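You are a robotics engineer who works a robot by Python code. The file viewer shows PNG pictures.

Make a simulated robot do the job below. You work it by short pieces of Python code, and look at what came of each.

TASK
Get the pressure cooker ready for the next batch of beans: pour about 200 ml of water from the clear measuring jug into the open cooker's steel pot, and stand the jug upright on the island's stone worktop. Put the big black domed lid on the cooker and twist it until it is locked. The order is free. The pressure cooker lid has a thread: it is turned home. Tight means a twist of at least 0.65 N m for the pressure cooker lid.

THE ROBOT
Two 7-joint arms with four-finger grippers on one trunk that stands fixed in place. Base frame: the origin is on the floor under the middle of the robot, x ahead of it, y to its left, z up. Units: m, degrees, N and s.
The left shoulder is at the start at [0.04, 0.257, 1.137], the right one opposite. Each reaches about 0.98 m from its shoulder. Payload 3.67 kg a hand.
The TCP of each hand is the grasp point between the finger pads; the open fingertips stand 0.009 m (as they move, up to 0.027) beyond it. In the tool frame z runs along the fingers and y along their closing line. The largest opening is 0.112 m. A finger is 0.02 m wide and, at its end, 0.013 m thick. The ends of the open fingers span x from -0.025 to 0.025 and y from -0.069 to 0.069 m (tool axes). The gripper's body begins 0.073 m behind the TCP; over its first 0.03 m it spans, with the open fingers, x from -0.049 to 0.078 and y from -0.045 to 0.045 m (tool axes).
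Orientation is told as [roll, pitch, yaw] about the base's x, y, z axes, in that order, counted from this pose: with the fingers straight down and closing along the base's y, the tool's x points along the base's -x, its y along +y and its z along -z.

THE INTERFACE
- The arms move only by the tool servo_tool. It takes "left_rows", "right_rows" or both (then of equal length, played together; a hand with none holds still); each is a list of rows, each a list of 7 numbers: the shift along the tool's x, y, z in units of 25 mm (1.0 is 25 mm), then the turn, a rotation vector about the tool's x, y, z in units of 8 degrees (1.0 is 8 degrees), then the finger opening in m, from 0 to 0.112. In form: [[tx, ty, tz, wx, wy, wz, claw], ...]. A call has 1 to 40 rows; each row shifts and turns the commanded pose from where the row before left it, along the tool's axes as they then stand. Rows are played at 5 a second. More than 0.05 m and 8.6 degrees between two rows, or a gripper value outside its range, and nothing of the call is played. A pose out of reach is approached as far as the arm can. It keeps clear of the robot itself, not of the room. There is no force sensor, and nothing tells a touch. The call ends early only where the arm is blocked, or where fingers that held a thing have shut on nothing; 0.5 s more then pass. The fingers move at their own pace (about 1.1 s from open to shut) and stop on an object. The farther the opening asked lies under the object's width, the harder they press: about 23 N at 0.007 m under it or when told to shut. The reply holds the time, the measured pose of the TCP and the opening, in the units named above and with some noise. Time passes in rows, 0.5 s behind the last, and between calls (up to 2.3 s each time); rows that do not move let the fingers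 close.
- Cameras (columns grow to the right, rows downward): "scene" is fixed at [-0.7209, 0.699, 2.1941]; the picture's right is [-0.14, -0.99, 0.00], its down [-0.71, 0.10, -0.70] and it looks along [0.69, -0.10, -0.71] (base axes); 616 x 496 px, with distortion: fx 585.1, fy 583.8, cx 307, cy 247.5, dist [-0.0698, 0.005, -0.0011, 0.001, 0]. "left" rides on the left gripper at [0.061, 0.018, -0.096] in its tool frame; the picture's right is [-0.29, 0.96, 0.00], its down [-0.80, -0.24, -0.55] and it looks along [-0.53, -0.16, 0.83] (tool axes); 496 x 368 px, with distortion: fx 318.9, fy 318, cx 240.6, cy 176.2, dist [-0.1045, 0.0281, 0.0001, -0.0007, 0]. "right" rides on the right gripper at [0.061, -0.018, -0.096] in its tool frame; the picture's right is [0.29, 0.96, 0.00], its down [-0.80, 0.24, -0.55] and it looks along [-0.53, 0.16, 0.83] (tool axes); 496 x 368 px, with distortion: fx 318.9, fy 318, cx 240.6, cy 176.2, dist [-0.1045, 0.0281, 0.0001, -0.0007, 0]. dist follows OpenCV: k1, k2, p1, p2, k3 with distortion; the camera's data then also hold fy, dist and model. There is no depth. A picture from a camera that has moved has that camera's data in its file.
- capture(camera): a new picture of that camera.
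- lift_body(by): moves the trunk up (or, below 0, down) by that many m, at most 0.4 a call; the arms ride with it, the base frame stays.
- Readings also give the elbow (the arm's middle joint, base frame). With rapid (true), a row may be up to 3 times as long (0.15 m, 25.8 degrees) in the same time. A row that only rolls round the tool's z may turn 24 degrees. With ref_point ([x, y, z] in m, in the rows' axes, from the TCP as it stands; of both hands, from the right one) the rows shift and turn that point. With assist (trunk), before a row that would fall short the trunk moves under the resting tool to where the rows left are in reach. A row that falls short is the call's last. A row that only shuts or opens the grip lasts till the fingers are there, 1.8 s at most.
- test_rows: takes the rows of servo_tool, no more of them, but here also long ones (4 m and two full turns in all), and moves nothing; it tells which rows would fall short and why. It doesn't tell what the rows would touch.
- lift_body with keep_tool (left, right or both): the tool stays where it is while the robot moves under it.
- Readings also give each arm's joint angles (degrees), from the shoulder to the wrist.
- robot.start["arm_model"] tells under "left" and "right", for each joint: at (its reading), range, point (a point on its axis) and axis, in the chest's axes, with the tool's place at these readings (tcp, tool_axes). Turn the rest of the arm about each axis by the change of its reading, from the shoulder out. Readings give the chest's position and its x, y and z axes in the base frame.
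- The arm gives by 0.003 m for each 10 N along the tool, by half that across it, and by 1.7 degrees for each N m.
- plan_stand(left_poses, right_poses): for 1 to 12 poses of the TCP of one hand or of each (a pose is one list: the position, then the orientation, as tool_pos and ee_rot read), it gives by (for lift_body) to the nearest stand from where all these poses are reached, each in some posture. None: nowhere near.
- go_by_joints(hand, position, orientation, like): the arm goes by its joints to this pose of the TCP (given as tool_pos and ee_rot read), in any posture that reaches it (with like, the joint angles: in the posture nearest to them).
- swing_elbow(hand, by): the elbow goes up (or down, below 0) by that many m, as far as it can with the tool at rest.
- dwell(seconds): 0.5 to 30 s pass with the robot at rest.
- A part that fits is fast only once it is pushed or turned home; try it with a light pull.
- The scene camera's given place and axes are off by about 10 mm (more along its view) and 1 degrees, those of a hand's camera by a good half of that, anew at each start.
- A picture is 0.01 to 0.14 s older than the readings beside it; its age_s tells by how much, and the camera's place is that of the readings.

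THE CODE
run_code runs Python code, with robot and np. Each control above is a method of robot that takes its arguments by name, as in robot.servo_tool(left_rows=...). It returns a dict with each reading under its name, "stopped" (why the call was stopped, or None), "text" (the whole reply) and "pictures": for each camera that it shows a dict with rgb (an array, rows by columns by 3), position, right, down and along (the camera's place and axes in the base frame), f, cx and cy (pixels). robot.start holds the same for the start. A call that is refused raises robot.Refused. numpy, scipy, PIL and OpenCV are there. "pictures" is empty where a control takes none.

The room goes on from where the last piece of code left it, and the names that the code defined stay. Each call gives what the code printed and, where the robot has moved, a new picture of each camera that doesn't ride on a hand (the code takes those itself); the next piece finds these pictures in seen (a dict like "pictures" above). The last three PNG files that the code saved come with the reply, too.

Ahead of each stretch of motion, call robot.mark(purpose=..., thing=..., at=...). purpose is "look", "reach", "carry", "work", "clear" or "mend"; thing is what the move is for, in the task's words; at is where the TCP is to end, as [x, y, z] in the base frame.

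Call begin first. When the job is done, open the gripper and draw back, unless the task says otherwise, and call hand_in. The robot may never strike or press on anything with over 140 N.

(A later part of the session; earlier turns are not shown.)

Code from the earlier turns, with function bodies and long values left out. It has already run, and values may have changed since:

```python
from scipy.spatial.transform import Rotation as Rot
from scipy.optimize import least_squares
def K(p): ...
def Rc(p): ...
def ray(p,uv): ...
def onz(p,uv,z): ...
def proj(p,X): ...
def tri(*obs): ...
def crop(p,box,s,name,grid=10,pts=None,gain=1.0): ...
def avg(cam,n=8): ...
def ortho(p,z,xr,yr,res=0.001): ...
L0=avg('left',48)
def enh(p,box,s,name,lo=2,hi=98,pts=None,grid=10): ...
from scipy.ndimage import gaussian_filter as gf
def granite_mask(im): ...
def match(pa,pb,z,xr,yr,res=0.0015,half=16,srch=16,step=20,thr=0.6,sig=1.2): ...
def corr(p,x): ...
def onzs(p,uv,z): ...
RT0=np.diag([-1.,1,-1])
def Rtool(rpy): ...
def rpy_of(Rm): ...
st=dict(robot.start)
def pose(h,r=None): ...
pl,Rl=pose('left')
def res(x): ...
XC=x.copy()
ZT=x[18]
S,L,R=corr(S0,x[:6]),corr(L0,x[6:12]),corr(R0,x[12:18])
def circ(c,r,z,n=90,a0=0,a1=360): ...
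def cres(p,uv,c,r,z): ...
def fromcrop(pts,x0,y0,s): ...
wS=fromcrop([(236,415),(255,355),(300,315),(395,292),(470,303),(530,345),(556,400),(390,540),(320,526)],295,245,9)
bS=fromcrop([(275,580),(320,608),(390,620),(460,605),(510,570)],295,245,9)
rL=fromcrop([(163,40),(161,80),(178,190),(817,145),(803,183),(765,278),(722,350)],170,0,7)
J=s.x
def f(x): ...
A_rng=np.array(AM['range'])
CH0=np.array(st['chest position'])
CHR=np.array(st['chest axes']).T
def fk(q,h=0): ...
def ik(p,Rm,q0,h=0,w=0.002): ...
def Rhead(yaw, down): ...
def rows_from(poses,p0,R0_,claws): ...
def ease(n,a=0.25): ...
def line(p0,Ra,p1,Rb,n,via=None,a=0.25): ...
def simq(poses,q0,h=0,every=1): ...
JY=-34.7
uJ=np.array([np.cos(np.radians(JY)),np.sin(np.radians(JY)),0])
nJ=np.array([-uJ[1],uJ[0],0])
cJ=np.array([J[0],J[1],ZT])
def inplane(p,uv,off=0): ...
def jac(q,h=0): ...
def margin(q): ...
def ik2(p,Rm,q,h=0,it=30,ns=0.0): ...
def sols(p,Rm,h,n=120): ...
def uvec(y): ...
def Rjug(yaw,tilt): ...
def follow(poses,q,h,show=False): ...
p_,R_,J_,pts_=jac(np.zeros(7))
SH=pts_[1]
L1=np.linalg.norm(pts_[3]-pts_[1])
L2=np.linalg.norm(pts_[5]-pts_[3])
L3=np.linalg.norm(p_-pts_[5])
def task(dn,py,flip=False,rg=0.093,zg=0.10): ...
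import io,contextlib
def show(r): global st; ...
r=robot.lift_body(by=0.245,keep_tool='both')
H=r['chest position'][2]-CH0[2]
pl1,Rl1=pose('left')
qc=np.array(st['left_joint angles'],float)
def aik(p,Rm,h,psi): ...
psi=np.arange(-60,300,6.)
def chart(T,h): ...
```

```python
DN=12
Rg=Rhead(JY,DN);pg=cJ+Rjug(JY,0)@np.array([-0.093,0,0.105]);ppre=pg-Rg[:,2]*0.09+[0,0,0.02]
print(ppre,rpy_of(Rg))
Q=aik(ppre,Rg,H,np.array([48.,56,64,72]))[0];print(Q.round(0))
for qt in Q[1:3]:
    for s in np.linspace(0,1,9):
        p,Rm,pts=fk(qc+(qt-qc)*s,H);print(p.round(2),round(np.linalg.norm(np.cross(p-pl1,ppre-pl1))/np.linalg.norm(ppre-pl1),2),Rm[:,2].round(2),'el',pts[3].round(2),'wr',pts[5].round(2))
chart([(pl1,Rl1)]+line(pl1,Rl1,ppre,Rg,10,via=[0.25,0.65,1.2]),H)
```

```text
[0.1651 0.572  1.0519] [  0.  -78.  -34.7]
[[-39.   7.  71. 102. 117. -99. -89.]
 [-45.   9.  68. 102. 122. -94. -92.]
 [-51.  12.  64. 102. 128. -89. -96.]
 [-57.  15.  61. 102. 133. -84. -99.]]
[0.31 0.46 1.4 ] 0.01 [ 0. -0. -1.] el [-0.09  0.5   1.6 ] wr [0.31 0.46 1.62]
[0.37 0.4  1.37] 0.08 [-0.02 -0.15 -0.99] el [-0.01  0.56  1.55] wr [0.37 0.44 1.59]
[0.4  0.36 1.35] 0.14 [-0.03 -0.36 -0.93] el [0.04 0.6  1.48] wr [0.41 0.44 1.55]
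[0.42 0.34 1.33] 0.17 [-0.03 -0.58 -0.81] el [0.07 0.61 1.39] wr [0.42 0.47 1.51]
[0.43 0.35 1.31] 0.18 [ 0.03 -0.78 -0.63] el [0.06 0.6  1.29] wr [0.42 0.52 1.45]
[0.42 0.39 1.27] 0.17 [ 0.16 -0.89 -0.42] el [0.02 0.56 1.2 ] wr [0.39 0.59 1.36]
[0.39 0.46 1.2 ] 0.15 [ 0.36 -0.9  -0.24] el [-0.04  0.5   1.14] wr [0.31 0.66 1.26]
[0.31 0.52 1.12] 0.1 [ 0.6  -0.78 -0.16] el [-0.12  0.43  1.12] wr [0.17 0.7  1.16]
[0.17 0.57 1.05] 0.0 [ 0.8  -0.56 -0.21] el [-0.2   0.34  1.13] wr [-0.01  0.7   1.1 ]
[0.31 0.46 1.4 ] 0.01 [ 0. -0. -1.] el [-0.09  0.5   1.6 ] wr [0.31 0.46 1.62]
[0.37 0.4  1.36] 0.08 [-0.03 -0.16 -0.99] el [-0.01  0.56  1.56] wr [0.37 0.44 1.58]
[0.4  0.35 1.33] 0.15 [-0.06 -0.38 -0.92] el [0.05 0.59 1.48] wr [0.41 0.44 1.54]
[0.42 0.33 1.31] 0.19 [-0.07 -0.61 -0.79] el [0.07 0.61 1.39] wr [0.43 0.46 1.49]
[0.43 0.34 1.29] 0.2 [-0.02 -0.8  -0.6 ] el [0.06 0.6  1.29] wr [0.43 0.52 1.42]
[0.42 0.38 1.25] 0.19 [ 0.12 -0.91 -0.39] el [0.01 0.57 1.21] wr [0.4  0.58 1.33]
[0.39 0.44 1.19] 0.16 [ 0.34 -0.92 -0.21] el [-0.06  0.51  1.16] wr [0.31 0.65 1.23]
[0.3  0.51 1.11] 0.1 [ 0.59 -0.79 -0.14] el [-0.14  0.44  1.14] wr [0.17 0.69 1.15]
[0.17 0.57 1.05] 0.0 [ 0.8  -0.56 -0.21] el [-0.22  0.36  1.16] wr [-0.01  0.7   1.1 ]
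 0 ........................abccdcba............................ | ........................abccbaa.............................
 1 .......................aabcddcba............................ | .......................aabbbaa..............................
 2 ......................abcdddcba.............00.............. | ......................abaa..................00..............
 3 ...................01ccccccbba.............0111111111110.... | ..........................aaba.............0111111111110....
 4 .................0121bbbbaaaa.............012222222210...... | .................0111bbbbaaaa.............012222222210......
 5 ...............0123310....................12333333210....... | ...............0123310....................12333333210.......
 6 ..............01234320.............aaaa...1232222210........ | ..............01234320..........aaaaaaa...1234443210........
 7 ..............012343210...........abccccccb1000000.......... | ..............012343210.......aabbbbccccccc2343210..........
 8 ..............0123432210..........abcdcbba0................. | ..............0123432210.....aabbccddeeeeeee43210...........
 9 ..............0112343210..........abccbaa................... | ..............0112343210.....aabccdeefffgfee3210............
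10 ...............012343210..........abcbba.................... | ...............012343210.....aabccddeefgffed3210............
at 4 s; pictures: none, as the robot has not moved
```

```python
pA=np.array([0.172,0.628,1.155]);RA=Rhead(-48,46)
Q=aik(pA,RA,H,np.array([44.,50,56,62]))[0];print(Q.round(0))
qt=Q[1]
for s in np.linspace(0,1,9):
    p,Rm,pts=fk(qc+(qt-qc)*s,H);print(p.round(2),round(np.linalg.norm(np.cross(p-pl1,pA-pl1))/np.linalg.norm(pA-pl1),2),Rm[:,2].round(2),'el',pts[3].round(2),'wr',pts[5].round(2),'cam',(p+Rm@[0.085,0.02,-0.09]).round(2))
S1raw=avg('scene',32);S1=corr(S1raw,XC[:6])
enh(S1,(295,235,375,330),10,'a.png',10,99.5)
```

```text
[[ -40.   28.   81.  109.  100. -114.  -75.]
 [ -46.   28.   81.  109.  104. -110.  -76.]
 [ -51.   29.   81.  109.  107. -105.  -77.]
 [ -57.   30.   80.  109.  111. -101.  -79.]]
[0.31 0.46 1.4 ] 0.01 [ 0. -0. -1.] el [-0.09  0.5   1.6 ] wr [0.31 0.46 1.62] cam [0.23 0.48 1.49]
[0.36 0.41 1.38] 0.06 [-0.02 -0.05 -1.  ] el [-0.02  0.55  1.57] wr [0.36 0.43 1.6 ] cam [0.29 0.47 1.47]
[0.39 0.38 1.36] 0.1 [-0.01 -0.16 -0.99] el [0.04 0.59 1.51] wr [0.39 0.41 1.58] cam [0.34 0.46 1.44]
[0.41 0.36 1.35] 0.13 [ 0.01 -0.31 -0.95] el [0.06 0.6  1.43] wr [0.4  0.43 1.56] cam [0.38 0.47 1.41]
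[0.41 0.38 1.34] 0.13 [ 0.06 -0.47 -0.88] el [0.07 0.61 1.35] wr [0.4  0.48 1.53] cam [0.39 0.5  1.37]
[0.41 0.43 1.31] 0.13 [ 0.14 -0.59 -0.8 ] el [0.04 0.59 1.27] wr [0.38 0.56 1.48] cam [0.39 0.55 1.33]
[0.37 0.49 1.26] 0.12 [ 0.26 -0.65 -0.72] el [-0.02  0.56  1.21] wr [0.32 0.64 1.42] cam [0.34 0.62 1.27]
[0.3  0.57 1.2 ] 0.08 [ 0.38 -0.62 -0.69] el [-0.09  0.51  1.18] wr [0.21 0.7  1.36] cam [0.25 0.68 1.2 ]
[0.17 0.63 1.16] 0.0 [ 0.47 -0.52 -0.72] el [-0.17  0.45  1.17] wr [0.07 0.74 1.32] cam [0.1  0.73 1.16]
at 4 s; pictures: a.png
```

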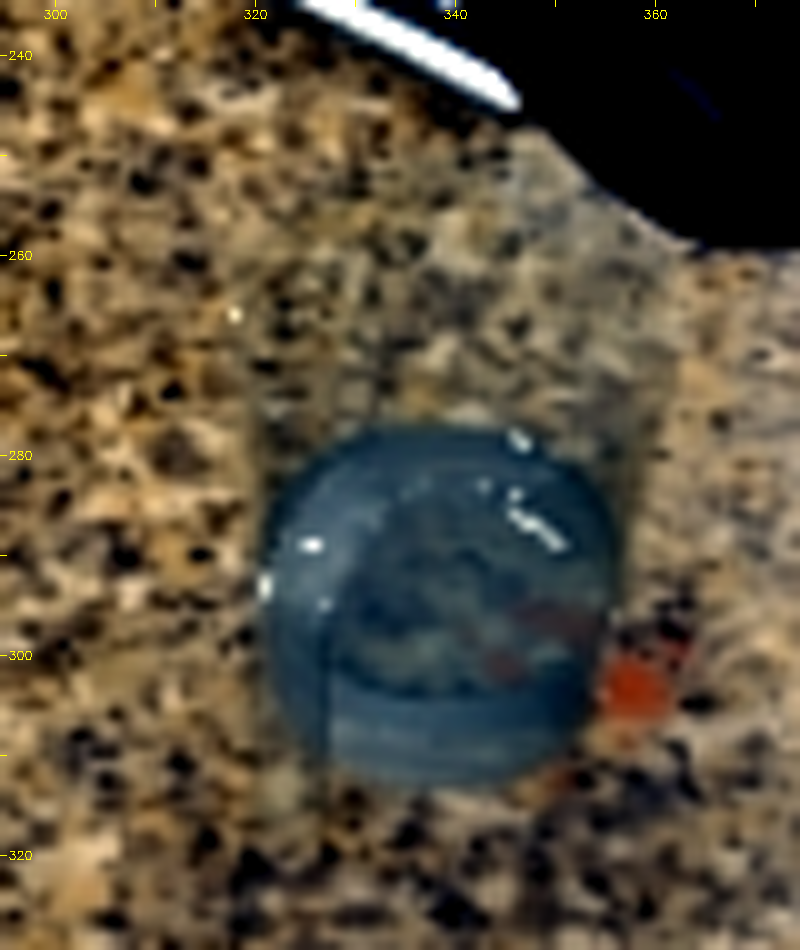

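```python
robot.mark(purpose='reach',thing='clear measuring jug',at=[0.238,0.522,1.005])
r=robot.go_by_joints(hand='left',position=pA.tolist(),orientation=rpy_of(RA).tolist(),like=[-49,28,81,109,106,-107,-77]);show(r)
def hand(n=24): 
    p=avg('left',n);q=corr(p,XC[6:12]);q['raw']=p;return q
def scene(n=24): return corr(avg('scene',n),XC[:6])
LA=hand()
crop(LA,(0,0,496,368),2,'a.png',grid=20)
uv=proj(LA,cJ+[0,0,0.08])[0];print(uv)
```

```text
stopped: None | t 12.2 [0.1726, 0.6267, 1.1539] [-0.2, -43.7, -48.0] open 0.1119 q [-51.2, 28.7, 80.8, 109.5, 106.6, -106.1, -77.4] elbow [-0.1869, 0.4527, 1.1917] chest [0.0032, 0.0039, 1.3813]
[242.9417  63.7833]
at 12 s; pictures: scene, a.png
```

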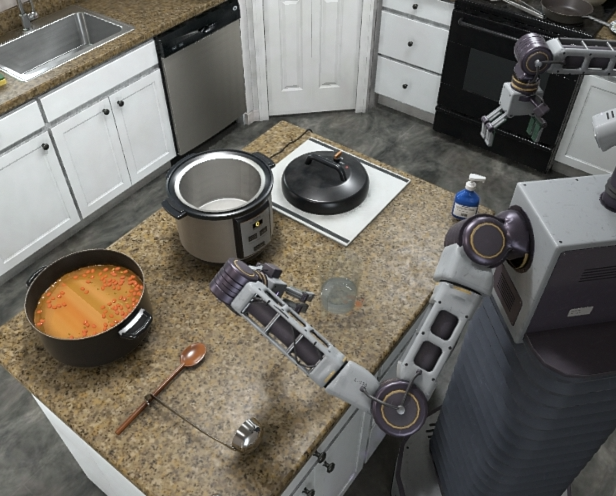

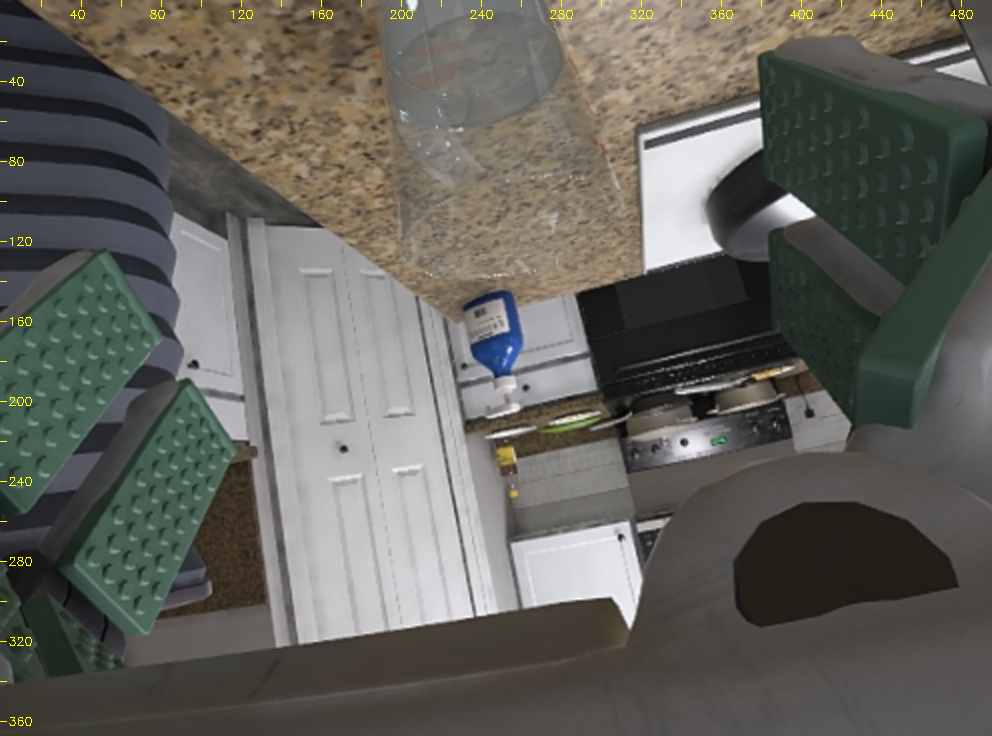

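```python
LA=hand(48);S2=scene(48)
def hpts(r=0.095,z0=0.95,z1=1.045,w=0.009):
    o=[]
    for s in(-w,w):
        for z in np.linspace(z0,z1,12): o.append(np.r_[(cJ-uJ*r+nJ*s)[:2],z])
        for rr in np.linspace(0.057,r,6): o.append(np.r_[(cJ-uJ*rr+nJ*s)[:2],z1+0.005])
    return np.array(o)
pts=np.r_[circ(J,J[2],J[3],50),circ(J,J[4],ZT+.004,50),circ(J,J[5],J[6],50),[[0.3704,0.43,1.0575]],hpts()]
enh(LA,(175,0,325,150),7,'a.png',0.5,99)
crop(LA,(175,0,325,150),7,'b.png',pts=proj(LA,pts))
p0,R0_=pose('left')
for dn in (12,18):
  for py in (-15,-5,5,15):
    T=task(dn,py,zg=0.095)
    print(dn,py,robot.test_rows(left_rows=rows_from(line(p0,R0_,*T[0],5)+T[1:],p0,R0_,0.06))['text'])
```

```text
12 -15 every row is in reach
12 -5 every row is in reach
12 5 every row is in reach
12 15 every row is in reach
18 -15 every row is in reach
18 -5 every row is in reach
18 5 every row is in reach
18 15 every row is in reach
at 12 s; pictures: scene, a.png, b.png
```

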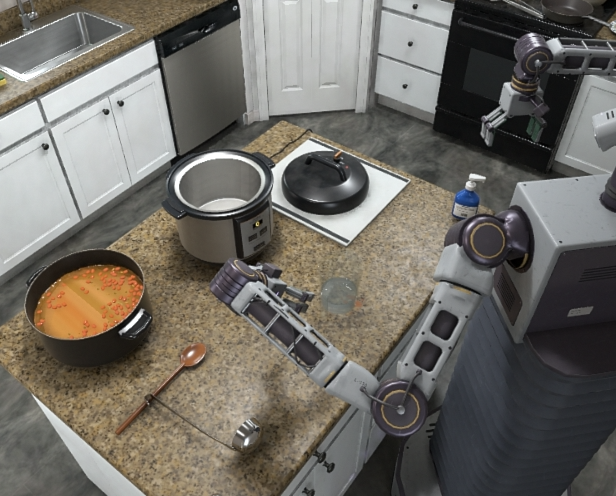

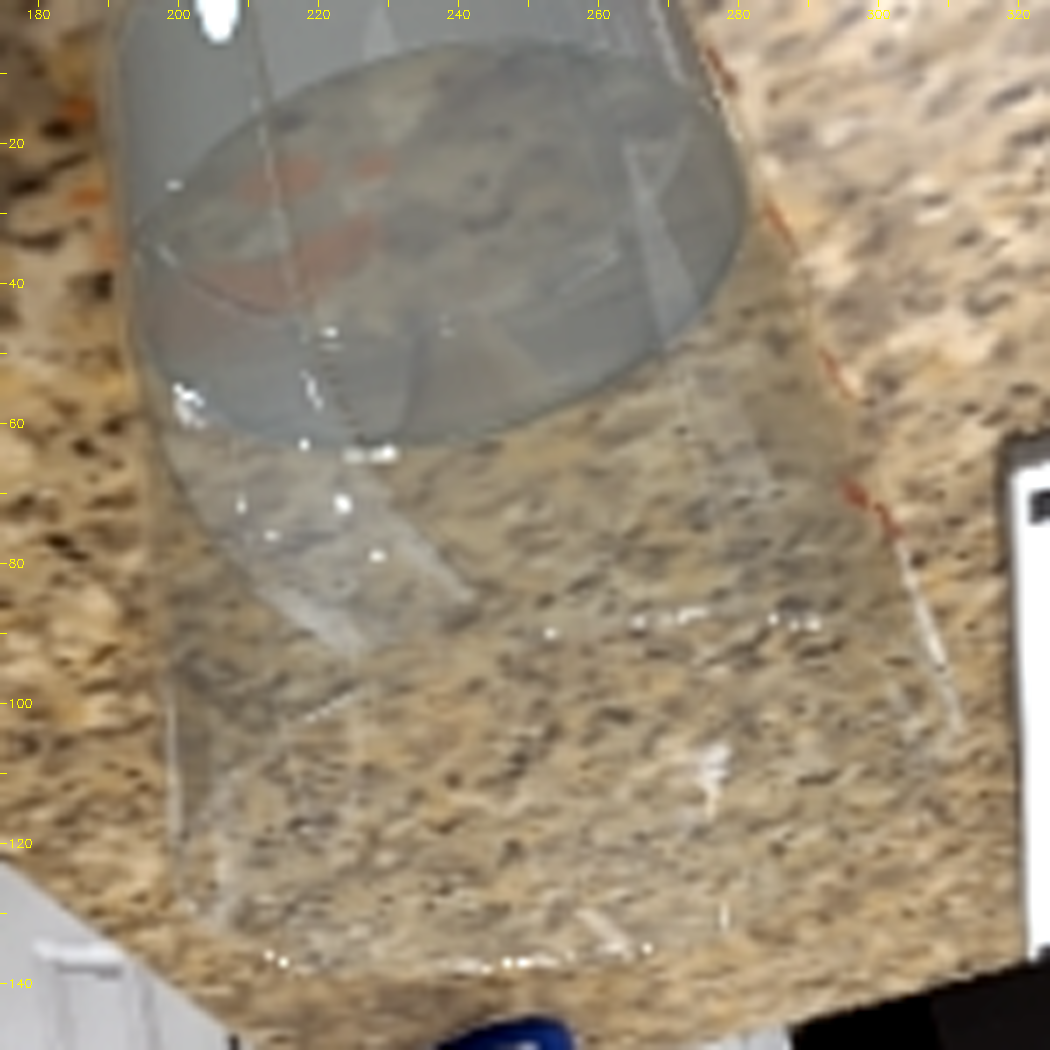

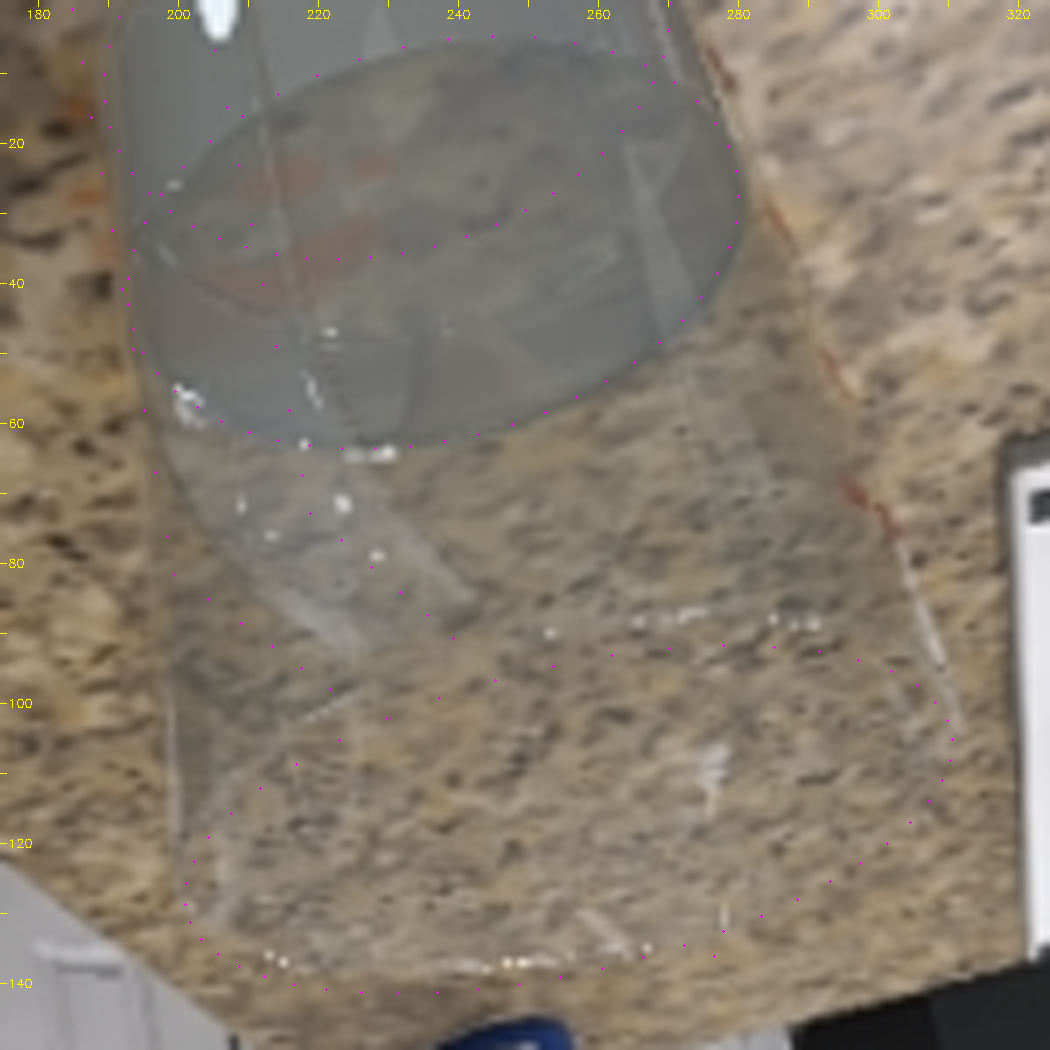

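```python
from scipy.ndimage import map_coordinates as mc
def edges(p,P3,w=3,sign=0,chan=None,minmag=1.0):
    uv=proj(p,P3);t=np.gradient(uv,axis=0);t/=np.linalg.norm(t,axis=1)[:,None];n=np.c_[t[:,1],-t[:,0]]
    a=p['rgb'].astype(float);g=a.mean(2) if chan is None else a@np.array(chan,float)
    out=[];s=np.arange(-w,w+.01,0.1)
    for u,tt,nn in zip(uv,t,n):
        if not(2<u[0]<g.shape[1]-3 and 2<u[1]<g.shape[0]-3): continue
        pr=np.mean([mc(g,[(u[1]+s*nn[1]+k*tt[1]),(u[0]+s*nn[0]+k*tt[0])],order=1,mode='nearest') for k in(-2,-1,0,1,2)],0)
        d=gf(pr,5,order=1,mode='nearest')*10;d=abs(d) if sign==0 else d*sign;k=d.argmax()
        if 3<k<len(s)-4 and d[k]>minmag: out.append(u+s[k]*nn)
    return np.array(out)
wA=np.r_[edges(LA,circ(J,J[2],J[3],25,-130,35),chan=[-1,0,1]),edges(LA,circ(J,J[2],J[3],20,70,200))]
rA=fromcrop([(283,962),(485,968),(520,963),(647,948),(552,633),(640,623),(690,614),(775,620),(812,624),(310,717),(958,735)],175,0,7)
wL2=edges(L,circ(J,J[2],J[3],25,-95,60),chan=[-1,0,1]);bL2=edges(L,circ(J,J[4],ZT+.004,25,-70,55),w=2)
def f(x):
    c=x[:2];return np.r_[cres(L,wL2,c,x[2],x[3]),cres(LA,wA,c,x[2],x[3]),.5*cres(S,wS,c,x[2],x[3]),.5*cres(S,bS,c,x[4],x[7]),cres(L,bL2,c,x[4],x[7]),cres(L,rL,c,x[5],x[6]),cres(LA,rA,c,x[5],x[6])]
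s=least_squares(f,np.r_[J[:7],ZT+.004],loss='soft_l1',f_scale=0.001);print(s.x,s.fun.round(4));J=s.x;cJ[:2]=J[:2]
print('spout',onz(L,(223.3,68),J[6]))
for uv in fromcrop([(250,20),(290,250),(315,400),(345,450),(400,510),(475,605)],175,0,7): print('R',inplane(LA,uv,0.010))
for uv in fromcrop([(135,350),(170,480),(230,570),(350,660)],175,0,7): print('L',inplane(LA,uv,-0.010))
for uv in fromcrop([(720,65),(778,222),(840,375),(855,492),(890,525)],175,0,7):
    o,d=ray(LA,uv);t=((cJ-o)[:2]@d[:2])/(d[:2]@d[:2]);X=o+d*t;print('mark',X[2],np.linalg.norm((X-cJ)[:2]))
mAS=match(S2,LA,ZT,(0.2,0.7),(0.0,0.7),res=0.001,half=20,srch=10,step=20);d=np.array([k[3] for k in mAS]);print(len(d),np.median(d,0),d.std(0))
```

```text
[0.3139 0.4691 0.0507 0.9542 0.0488 0.0587 1.0536 0.913 ] [ 0.0007  0.0003  0.0005  0.0005  0.0003  0.0005 -0.0001 -0.0003 -0.0005
 -0.0005 -0.0005 -0.0005 -0.0005 -0.0005 -0.0007 -0.0007 -0.0006 -0.0007
 -0.0008 -0.0006 -0.0003 -0.0003 -0.0002 -0.0002 -0.0001 -0.0002  0.0001
  0.0005 -0.0001 -0.0003 -0.0003 -0.0008 -0.0004  0.0004 -0.0002 -0.0007
 -0.0005  0.0002  0.0002 -0.0005 -0.      0.001   0.0004  0.0012  0.0013
  0.0011  0.0012  0.0012  0.0014  0.0015  0.0025  0.0009  0.0008  0.0001
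  0.0004  0.0003 -0.0003  0.0004  0.0001 -0.     -0.0002 -0.0003 -0.0003
 -0.0003 -0.0006 -0.0012  0.003  -0.0027  0.0002  0.0025 -0.0008 -0.0011
 -0.0011 -0.0009  0.0001 -0.0001 -0.0004  0.0001  0.0004  0.0005  0.0007
  0.0002 -0.0006 -0.0011  0.0004  0.0001  0.0016  0.0016 -0.0004  0.0004
  0.0002 -0.0001 -0.0001  0.      0.0005  0.     -0.      0.0001  0.0001
 -0.      0.0001  0.0001 -0.0004 -0.0006 -0.0005 -0.0003 -0.0003 -0.0005
 -0.0008  0.     -0.0002 -0.0007  0.0002 -0.0009 -0.0006  0.0014 -0.0002
 -0.0004 -0.0006  0.006   0.0004 -0.0007  0.0006 -0.0006 -0.0005  0.0011
  0.0015]
spout [0.3714 0.4295 1.0536]
R [-0.0844  0.9723]
R [-0.0871  1.0098]
R [-0.0891  1.0323]
R [-0.083  1.036]
R [-0.069   1.0374]
R [-0.0488  1.042 ]
L [-0.0926  1.0174]
L [-0.0896  1.0343]
L [-0.0779  1.0413]
L [-0.0459  1.0408]
mark 0.9350425455888013 0.05243075250811719
mark 0.9671053419827498 0.05422268935269735
mark 0.9968879613670454 0.056743670243108855
mark 1.0163609645793346 0.054095420120843854
mark 1.0237391823390196 0.05767819571122945
219 [0.0015 0.0018 0.    ] [0.0007 0.0008 0.    ]
at 12 s; pictures: none, as the robot has not moved
```

```python
def run(poses,claws,test=True,**kw):
    p0,R0_=pose('left');rows=rows_from(poses,p0,R0_,claws);a=np.array(rows)
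    print('max step',(np.linalg.norm(a[:,:3],axis=1)*25).max().round(1),'mm',(np.linalg.norm(a[:,3:6],axis=1)*8).max().round(1),'deg',len(rows),'rows')
    if test:
        t=robot.test_rows(left_rows=rows)['text']
        if 'every row' not in t: print(t);raise RuntimeError('not in reach')
    r=robot.servo_tool(left_rows=rows,**kw);show(r)
    p,Rm=pose('left');print('err mm',((p-poses[-1][0])*1000).round(1),'deg',np.degrees(Rot.from_matrix(Rm@poses[-1][1].T).as_rotvec()).round(2));return r
DN=20;Rg=Rhead(JY,DN);pg=cJ+Rjug(JY,0)@np.array([-0.092,0,0.097]);ppre=pg-Rg[:,2]*0.06
p0,R0_=pose('left')
robot.mark(purpose='reach',thing='clear measuring jug',at=pg.round(3).tolist())
r=run(line(p0,R0_,ppre,Rg,10,via=ppre-Rg[:,2]*0.04+[0,0,0.02]),np.linspace(0.107,0.06,10))
LB=hand(48);S3=scene(16)
pts=np.r_[circ(J,J[2],J[3],50),circ(J,J[4],J[7],50),circ(J,J[5],J[6],50),[[0.3714,0.4295,1.0536]],hpts(0.088,0.94,1.035,0.01)]
crop(LB,(0,0,496,368),2,'a.png',grid=20,pts=proj(LB,pts))
crop(LB,(150,0,400,250),4,'b.png',gain=1.2)
```

```text
max step 25.3 mm 3.9 deg 10 rows
stopped: None | t 14.6 [0.1909, 0.5543, 1.0262] [0.0, -70.2, -34.8] open 0.0597 q [-39.5, 5.2, 67.7, 106.9, 108.5, -94.5, -88.4] elbow [-0.1709, 0.3185, 1.1068] chest [0.0038, 0.0024, 1.3813]
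err mm [-1.   0.7  0.5] deg [-0.11 -0.16 -0.1 ]
at 15 s; pictures: scene, a.png, b.png
```

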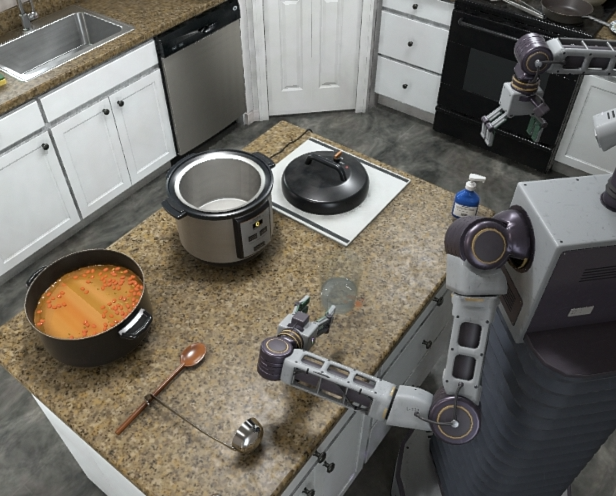

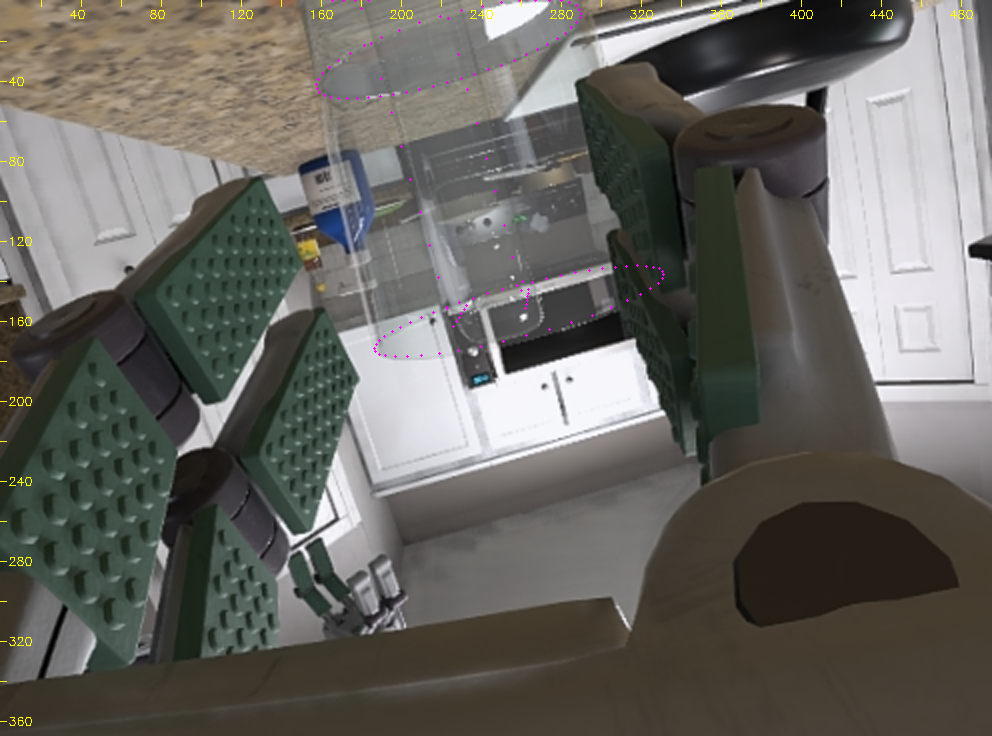

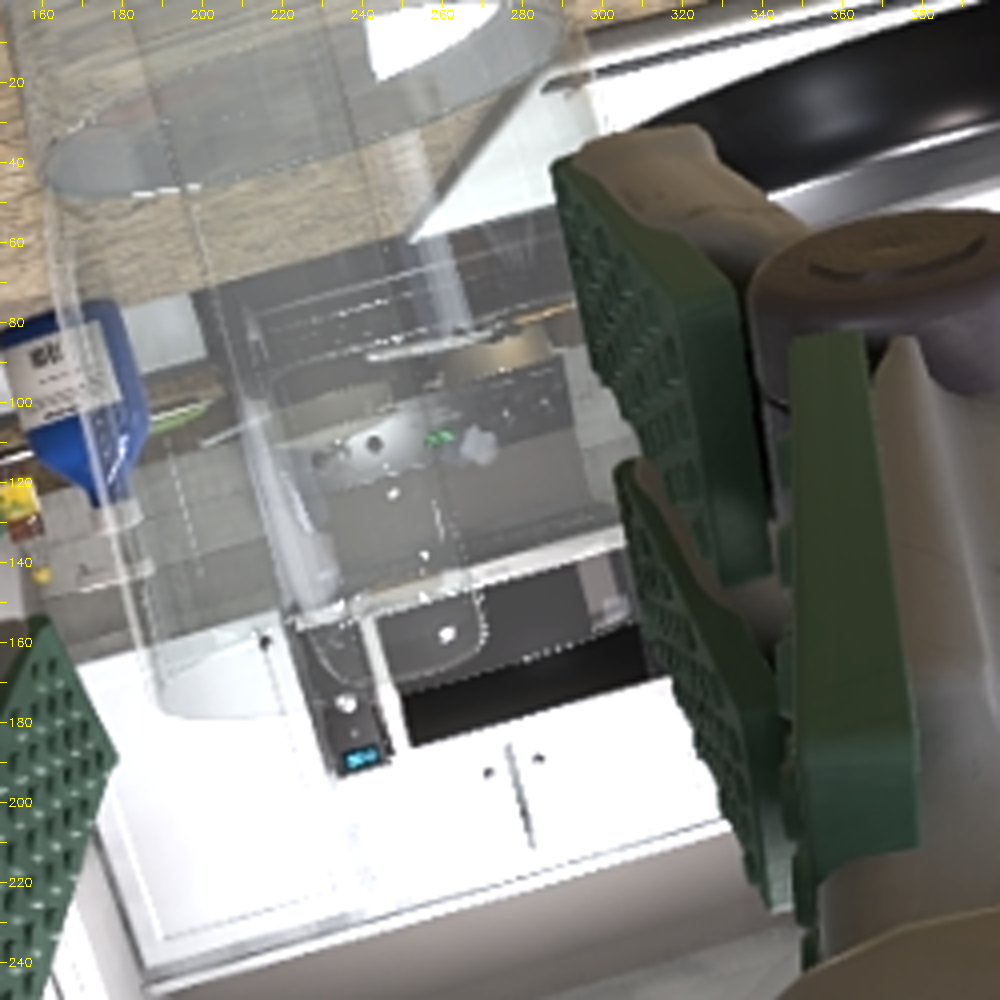

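```python
def atr(p,uv,r):
    o,d=ray(p,uv);X=o+d*((cJ-r*uJ-o)@uJ)/(d@uJ);return np.array([(X-cJ)@nJ,X[2]])
for uv in fromcrop([(143,30),(190,200),(232,360),(318,660),(312,25),(350,130),(382,240),(484,620)],150,0,4): print(uv,atr(LB,uv,0.088))
for uv in fromcrop([(250,20),(290,250)],175,0,7): print('LA right edge',atr(LA,uv,0.088))
print('scene',atr(S,(327.3,305),0.088),atr(S,(320.3,305),0.088))
wB=np.r_[edges(LB,circ(J,J[2],J[3],25,-100,30),chan=[-1,0,1]),edges(LB,circ(J,J[2],J[3],20,150,220),chan=[-1,0,1])]
def pixres(p,uv,P3):
    c=proj(p,P3);d=np.linalg.norm(uv[:,None]-c[None],axis=2);k=d.argmin(1).clip(1,len(c)-2);t=c[k+1]-c[k-1];t/=np.linalg.norm(t,axis=1)[:,None]+1e-12;e=uv-c[k];return e[:,0]*t[:,1]-e[:,1]*t[:,0]
s=least_squares(lambda x:pixres(LB,wB,circ(J,x[0],x[1],720)),[0.05,0.954],loss='soft_l1',x_scale=0.01);print(s.x,s.fun.round(1))
enh(LB,(145,0,315,70),6,'a.png',0.5,97,pts=wB)
```

```text
[185.25   7.  ] [-0.0081  0.9594]
[197.   49.5] [-0.0082  0.9805]
[207.5  89.5] [-0.0087  1.0008]
[229.  164.5] [-0.0087  1.0413]
[227.5    5.75] [0.0121 0.965 ]
[237.  32.] [0.0132 0.9782]
[245.   59.5] [0.0136 0.9919]
[270.5 154.5] [0.0139 1.0415]
LA right edge [0.0114 0.976 ]
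LA right edge [0.0103 1.0105]
scene [-0.0059  0.9905] [0.0142 0.9793]
[0.0509 0.9548] [ 0.1  0.3  0.4  0.1 -0.  -0.  -0.  -0.3 -0.1  0.2 -0.1  0.1 -0.2 -0.1
 -0.2 -0.3 -0.8 -0.4 -0.1 -0.   0.1  0.  -0.1 -0.1 -0.4  0.6  0.1  0.3
 -0.3 -0.4 -1.5 -2.8  1.5  0.1 -0.1  0.2  0.2 -0.3 -0.8 -2.6 -2.1  0.4
  0.7  1.   1.2]
at 15 s; pictures: a.png
```

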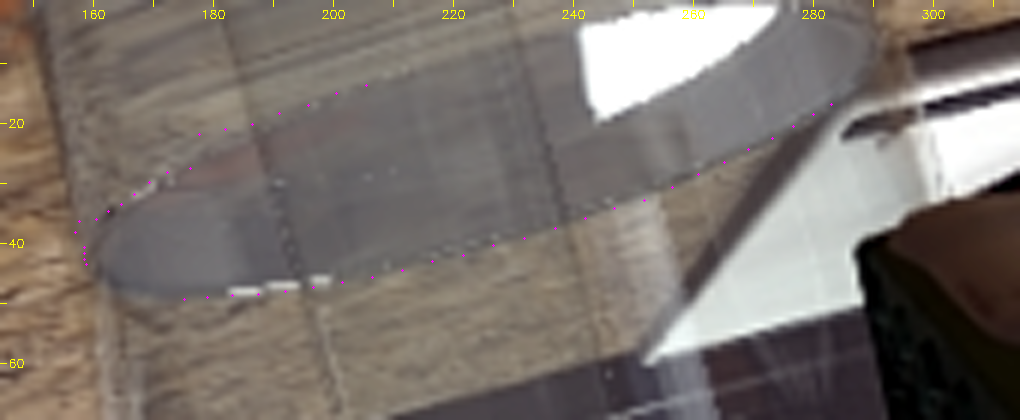

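```python
JY=-35.2;uJ=uvec(JY);nJ=uvec(JY+90)
Rg=Rhead(JY,DN);pg=cJ+Rjug(JY,0)@np.array([-0.096,0.001,0.097])
p0,R0_=pose('left')
robot.mark(purpose='reach',thing='clear measuring jug',at=pg.round(3).tolist())
r=run(line(p0,R0_,pg,Rg,6)+[(pg,Rg)]*2,[0.058,0.055,0.052,0.048,0.044,0.04,0.0,0.0])
LC=hand(48);S4=scene(16);pC,RC=pose('left')
pts=np.r_[circ(J,J[2],J[3],50),circ(J,J[4],J[7],50),circ(J,J[5],J[6],50),[[0.3714,0.4295,1.0536]],hpts(0.088,0.94,1.035,0.01)]
crop(LC,(0,0,496,368),2,'a.png',grid=20,pts=proj(LC,pts))
crop(S4,(270,240,380,350),8,'b.png',pts=proj(S4,pts))
```

```text
max step 12.3 mm 0.1 deg 8 rows
stopped: None | t 16.9 [0.2368, 0.525, 1.0061] [-0.8, -70.0, -34.3] open 0.0212 q [-36.6, 3.9, 62.0, 109.2, 103.7, -90.1, -87.2] elbow [-0.1534, 0.3091, 1.0907] chest [0.0041, 0.0022, 1.3813]
err mm [ 0.8 -0.2  0.9] deg [-0.22  0.16  0.15]
at 17 s; pictures: scene, a.png, b.png
```

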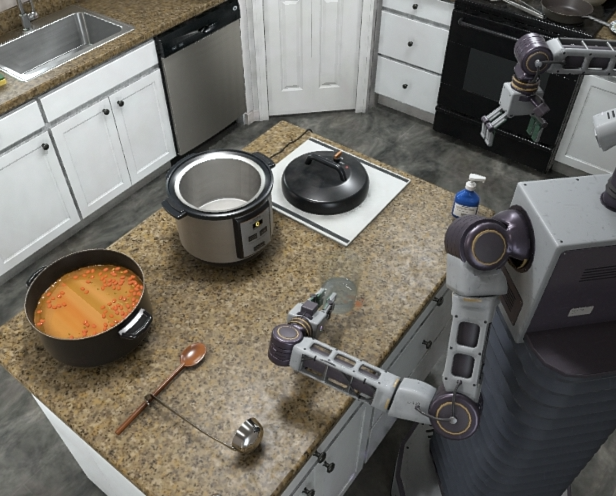

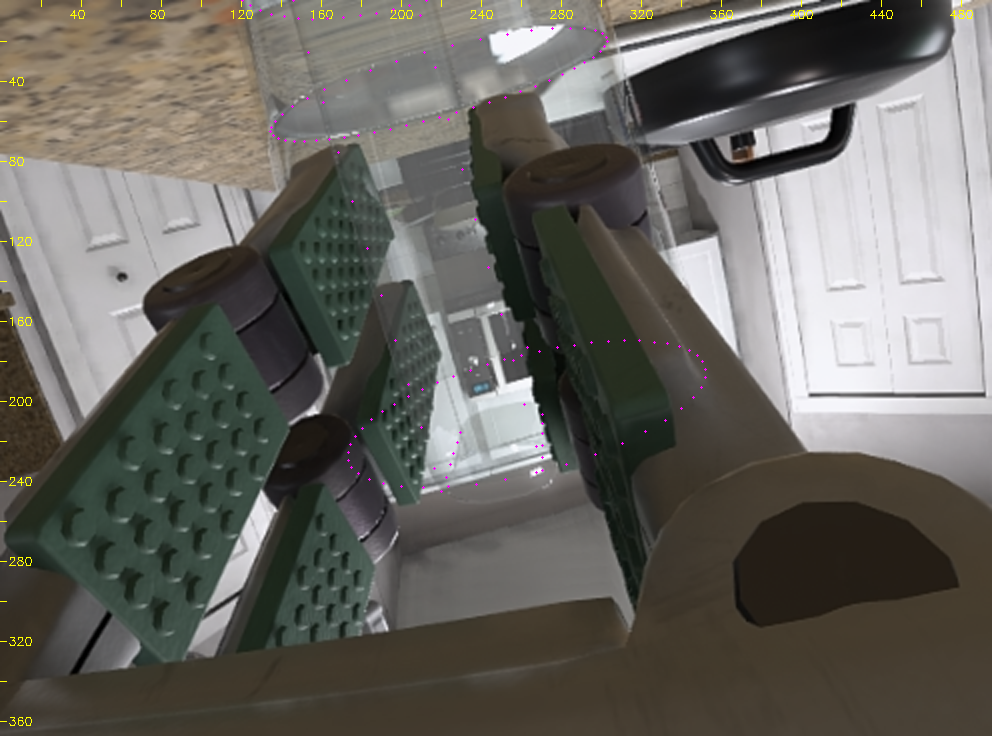

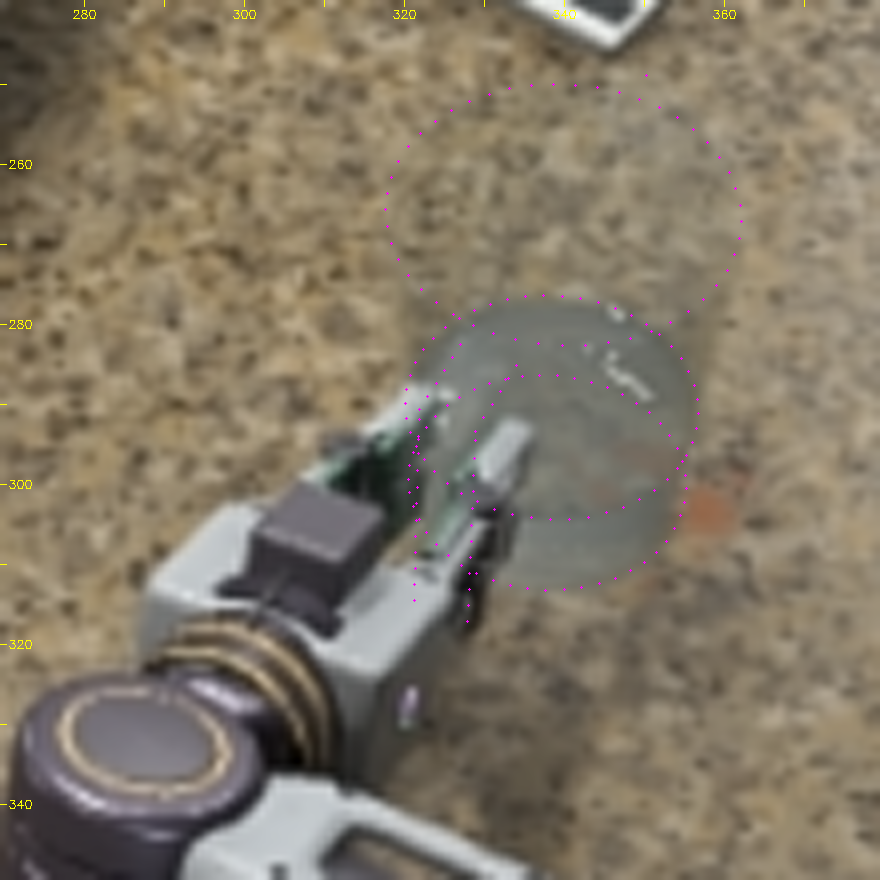

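```python
CAMP=np.array([0.061,0.018,-0.096])
raw=LC['raw'];
# nominal camera in tool frame, from averaged readings
RCT=np.mean([Rl.T@Rc(L0),RC.T@Rc(raw)],0);u_,_,v_=np.linalg.svd(RCT);RCT=u_@v_;print(RCT.T, RC.T@(raw['position']-pC))
def toolof(p):
    raw=p['raw'];Rm=Rc(raw)@RCT.T;u_,_,v_=np.linalg.svd(Rm);Rm=u_@v_;return raw['position']-Rm@CAMP,Rm
pC,RC=toolof(LC)
JT_R=RC.T@Rjug(JY,0);JT_p=RC.T@(cJ-pC)   # jug frame in tool frame
robot.mark(purpose='carry',thing='clear measuring jug',at=[0.43,0.75,1.3])
p0,R0_=pose('left')
r=run(line(p0,R0_,pg+[0,0,0.06],Rg,7,a=0.4),0.0)
LD_=hand(48);S5=scene(16)
def jugpose(p):
    a,b=toolof(p);return a+b@JT_p,b@JT_R
def jw(P,jp): return jp[0]+np.asarray(P)@jp[1].T
loc=np.r_[circ((0,0),J[2],J[3]-ZT,60),circ((0,0),J[4],J[7]-ZT,60),circ((0,0),J[5],J[6]-ZT,60)]
crop(LC,(110,0,350,260),4,'a.png',pts=proj(LC,jw(loc,jugpose(LC))))
crop(LD_,(110,0,350,260),4,'b.png',pts=proj(LD_,jw(loc,jugpose(LD_))))
print(jugpose(LD_))
```

```text
[[-0.2867  0.958  -0.0014]
 [-0.7962 -0.2391 -0.5559]
 [-0.5328 -0.1583  0.8313]] [ 0.0612  0.0175 -0.0967]
max step 14.0 mm 0.1 deg 7 rows
stopped: None | t 18.8 [0.2366, 0.5245, 1.0653] [0.1, -70.0, -35.5] open 0.0212 q [-38.1, 5.0, 65.8, 115.7, 106.9, -91.2, -80.3] elbow [-0.1624, 0.3183, 1.0987] chest [0.0032, 0.0021, 1.3811]
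err mm [ 0.6 -0.7  0.1] deg [ 0.03 -0.02 -0.21]
(array([0.3143, 0.4697, 0.9668]), array([[ 0.8109,  0.5851, -0.0018],
       [-0.5851,  0.8109, -0.0053],
       [-0.0016,  0.0054,  1.    ]]))
at 19 s; pictures: scene, a.png, b.png
```

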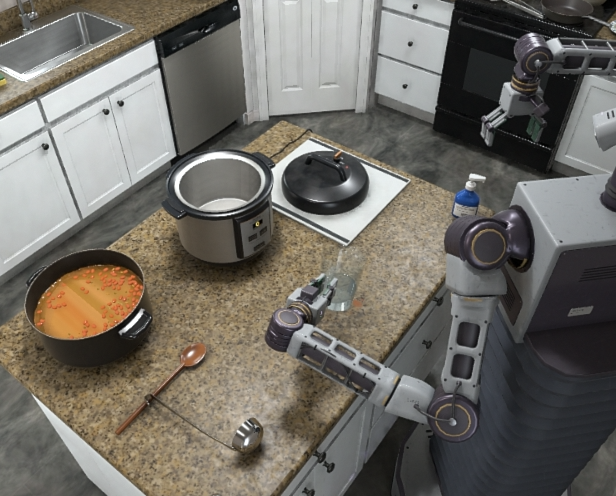

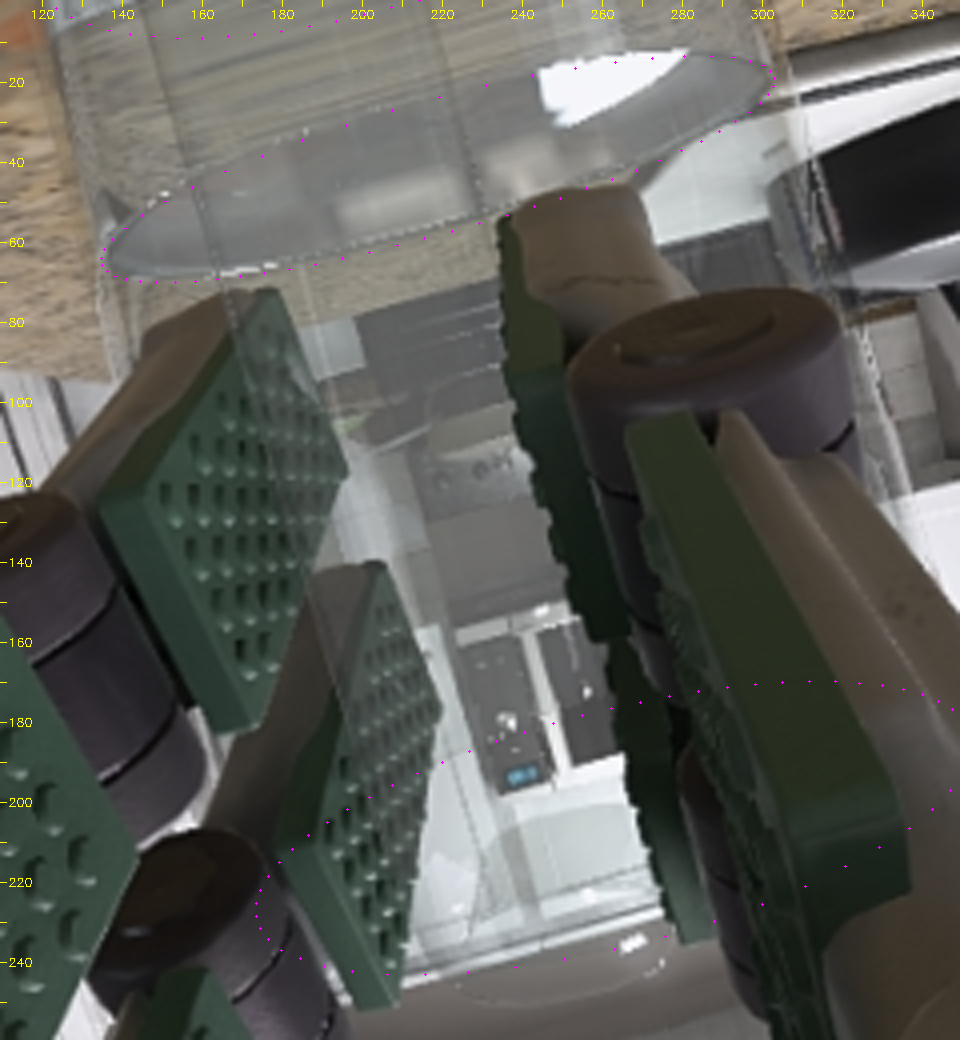

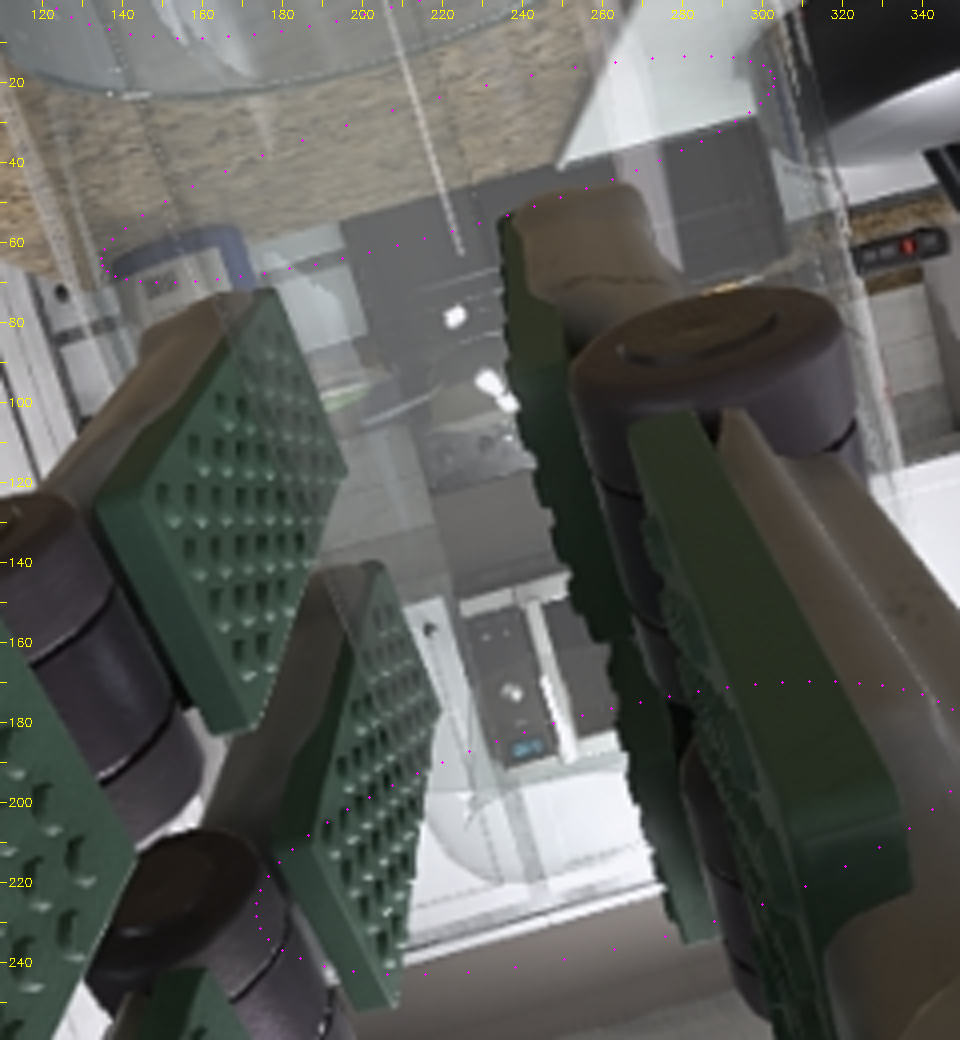

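```python
def Rin(z): return 0.0485+(z-0.004)*(0.056-0.0485)/(0.1456-0.004)
zz=np.linspace(0.004,0.1456,300)
def vol(n,d):  # volume (ml) under plane n.x<=d in jug frame
    s=np.hypot(n[0],n[1])+1e-9;Rz=Rin(zz);t=np.clip((d-n[2]*zz)/s/Rz,-1,1)
    return np.trapezoid(Rz**2*(np.arcsin(t)+t*np.sqrt(1-t*t)+np.pi/2),zz)*1e6
from scipy.optimize import brentq
def waterline(jp,V,N=120):
    n=jp[1][2];d=brentq(lambda d:vol(n,d)-V,-0.1,0.2);a=np.linspace(-np.pi,np.pi,N);c=n[0]*np.cos(a)+n[1]*np.sin(a)
    k=(Rin(1.)-Rin(0.));z=(d-Rin(0.)*c)/(n[2]+k*c);P=np.c_[Rin(z)*np.cos(a),Rin(z)*np.sin(a),z]
    lo=z<0.004
    if lo.any():
        Q=P[lo].copy();Q[:,2]=0.004;Q[:,0]=(d-n[2]*0.004-n[1]*Q[:,1])/n[0];ym=np.sqrt(np.maximum(Rin(.004)**2-Q[:,0]**2,0));Q[:,1]=np.clip(Q[:,1],-ym,ym);P[lo]=Q
    return jw(P,jp)
V0=vol(np.array([0.01,0,1]),0.9545-ZT);print('V0',V0)
def sag(jp,th,piv=(-0.088,0,0.097)):
    Rs=Rot.from_euler('y',th,degrees=True).as_matrix();piv=np.array(piv);return jp[0]+jp[1]@(piv-Rs@piv),jp[1]@Rs
def jugpts(jp,V): return np.r_[waterline(jp,V,70),jw(loc[60:],jp)]
wD=fromcrop([(20,68),(60,86),(130,96),(220,95),(300,82),(400,52),(490,14)],110,0,4)
s=least_squares(lambda x:pixres(LD_,wD,waterline(sag(jugpose(LD_),x[0]),V0,720)),[15.]);print(s.x,s.fun.round(1));TH=s.x[0]
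jp=sag(jugpose(LD_),TH);print('lowest',jw(circ((0,0),0.05,0),jp)[:,2].min())
crop(S5,(290,225,390,335),9,'a.png',pts=proj(S5,jugpts(jp,V0)));crop(S5,(290,225,390,335),9,'b.png')
crop(LD_,(80,0,350,260),4,'c.png',pts=proj(LD_,jugpts(jp,V0)))
```

```text
V0 327.25850987958387
[21.2037] [ 1.5 -0.2 -0.8 -1.4 -1.   0.3  1.9]
lowest 0.9234055279123392
at 19 s; pictures: a.png, b.png, c.png
```

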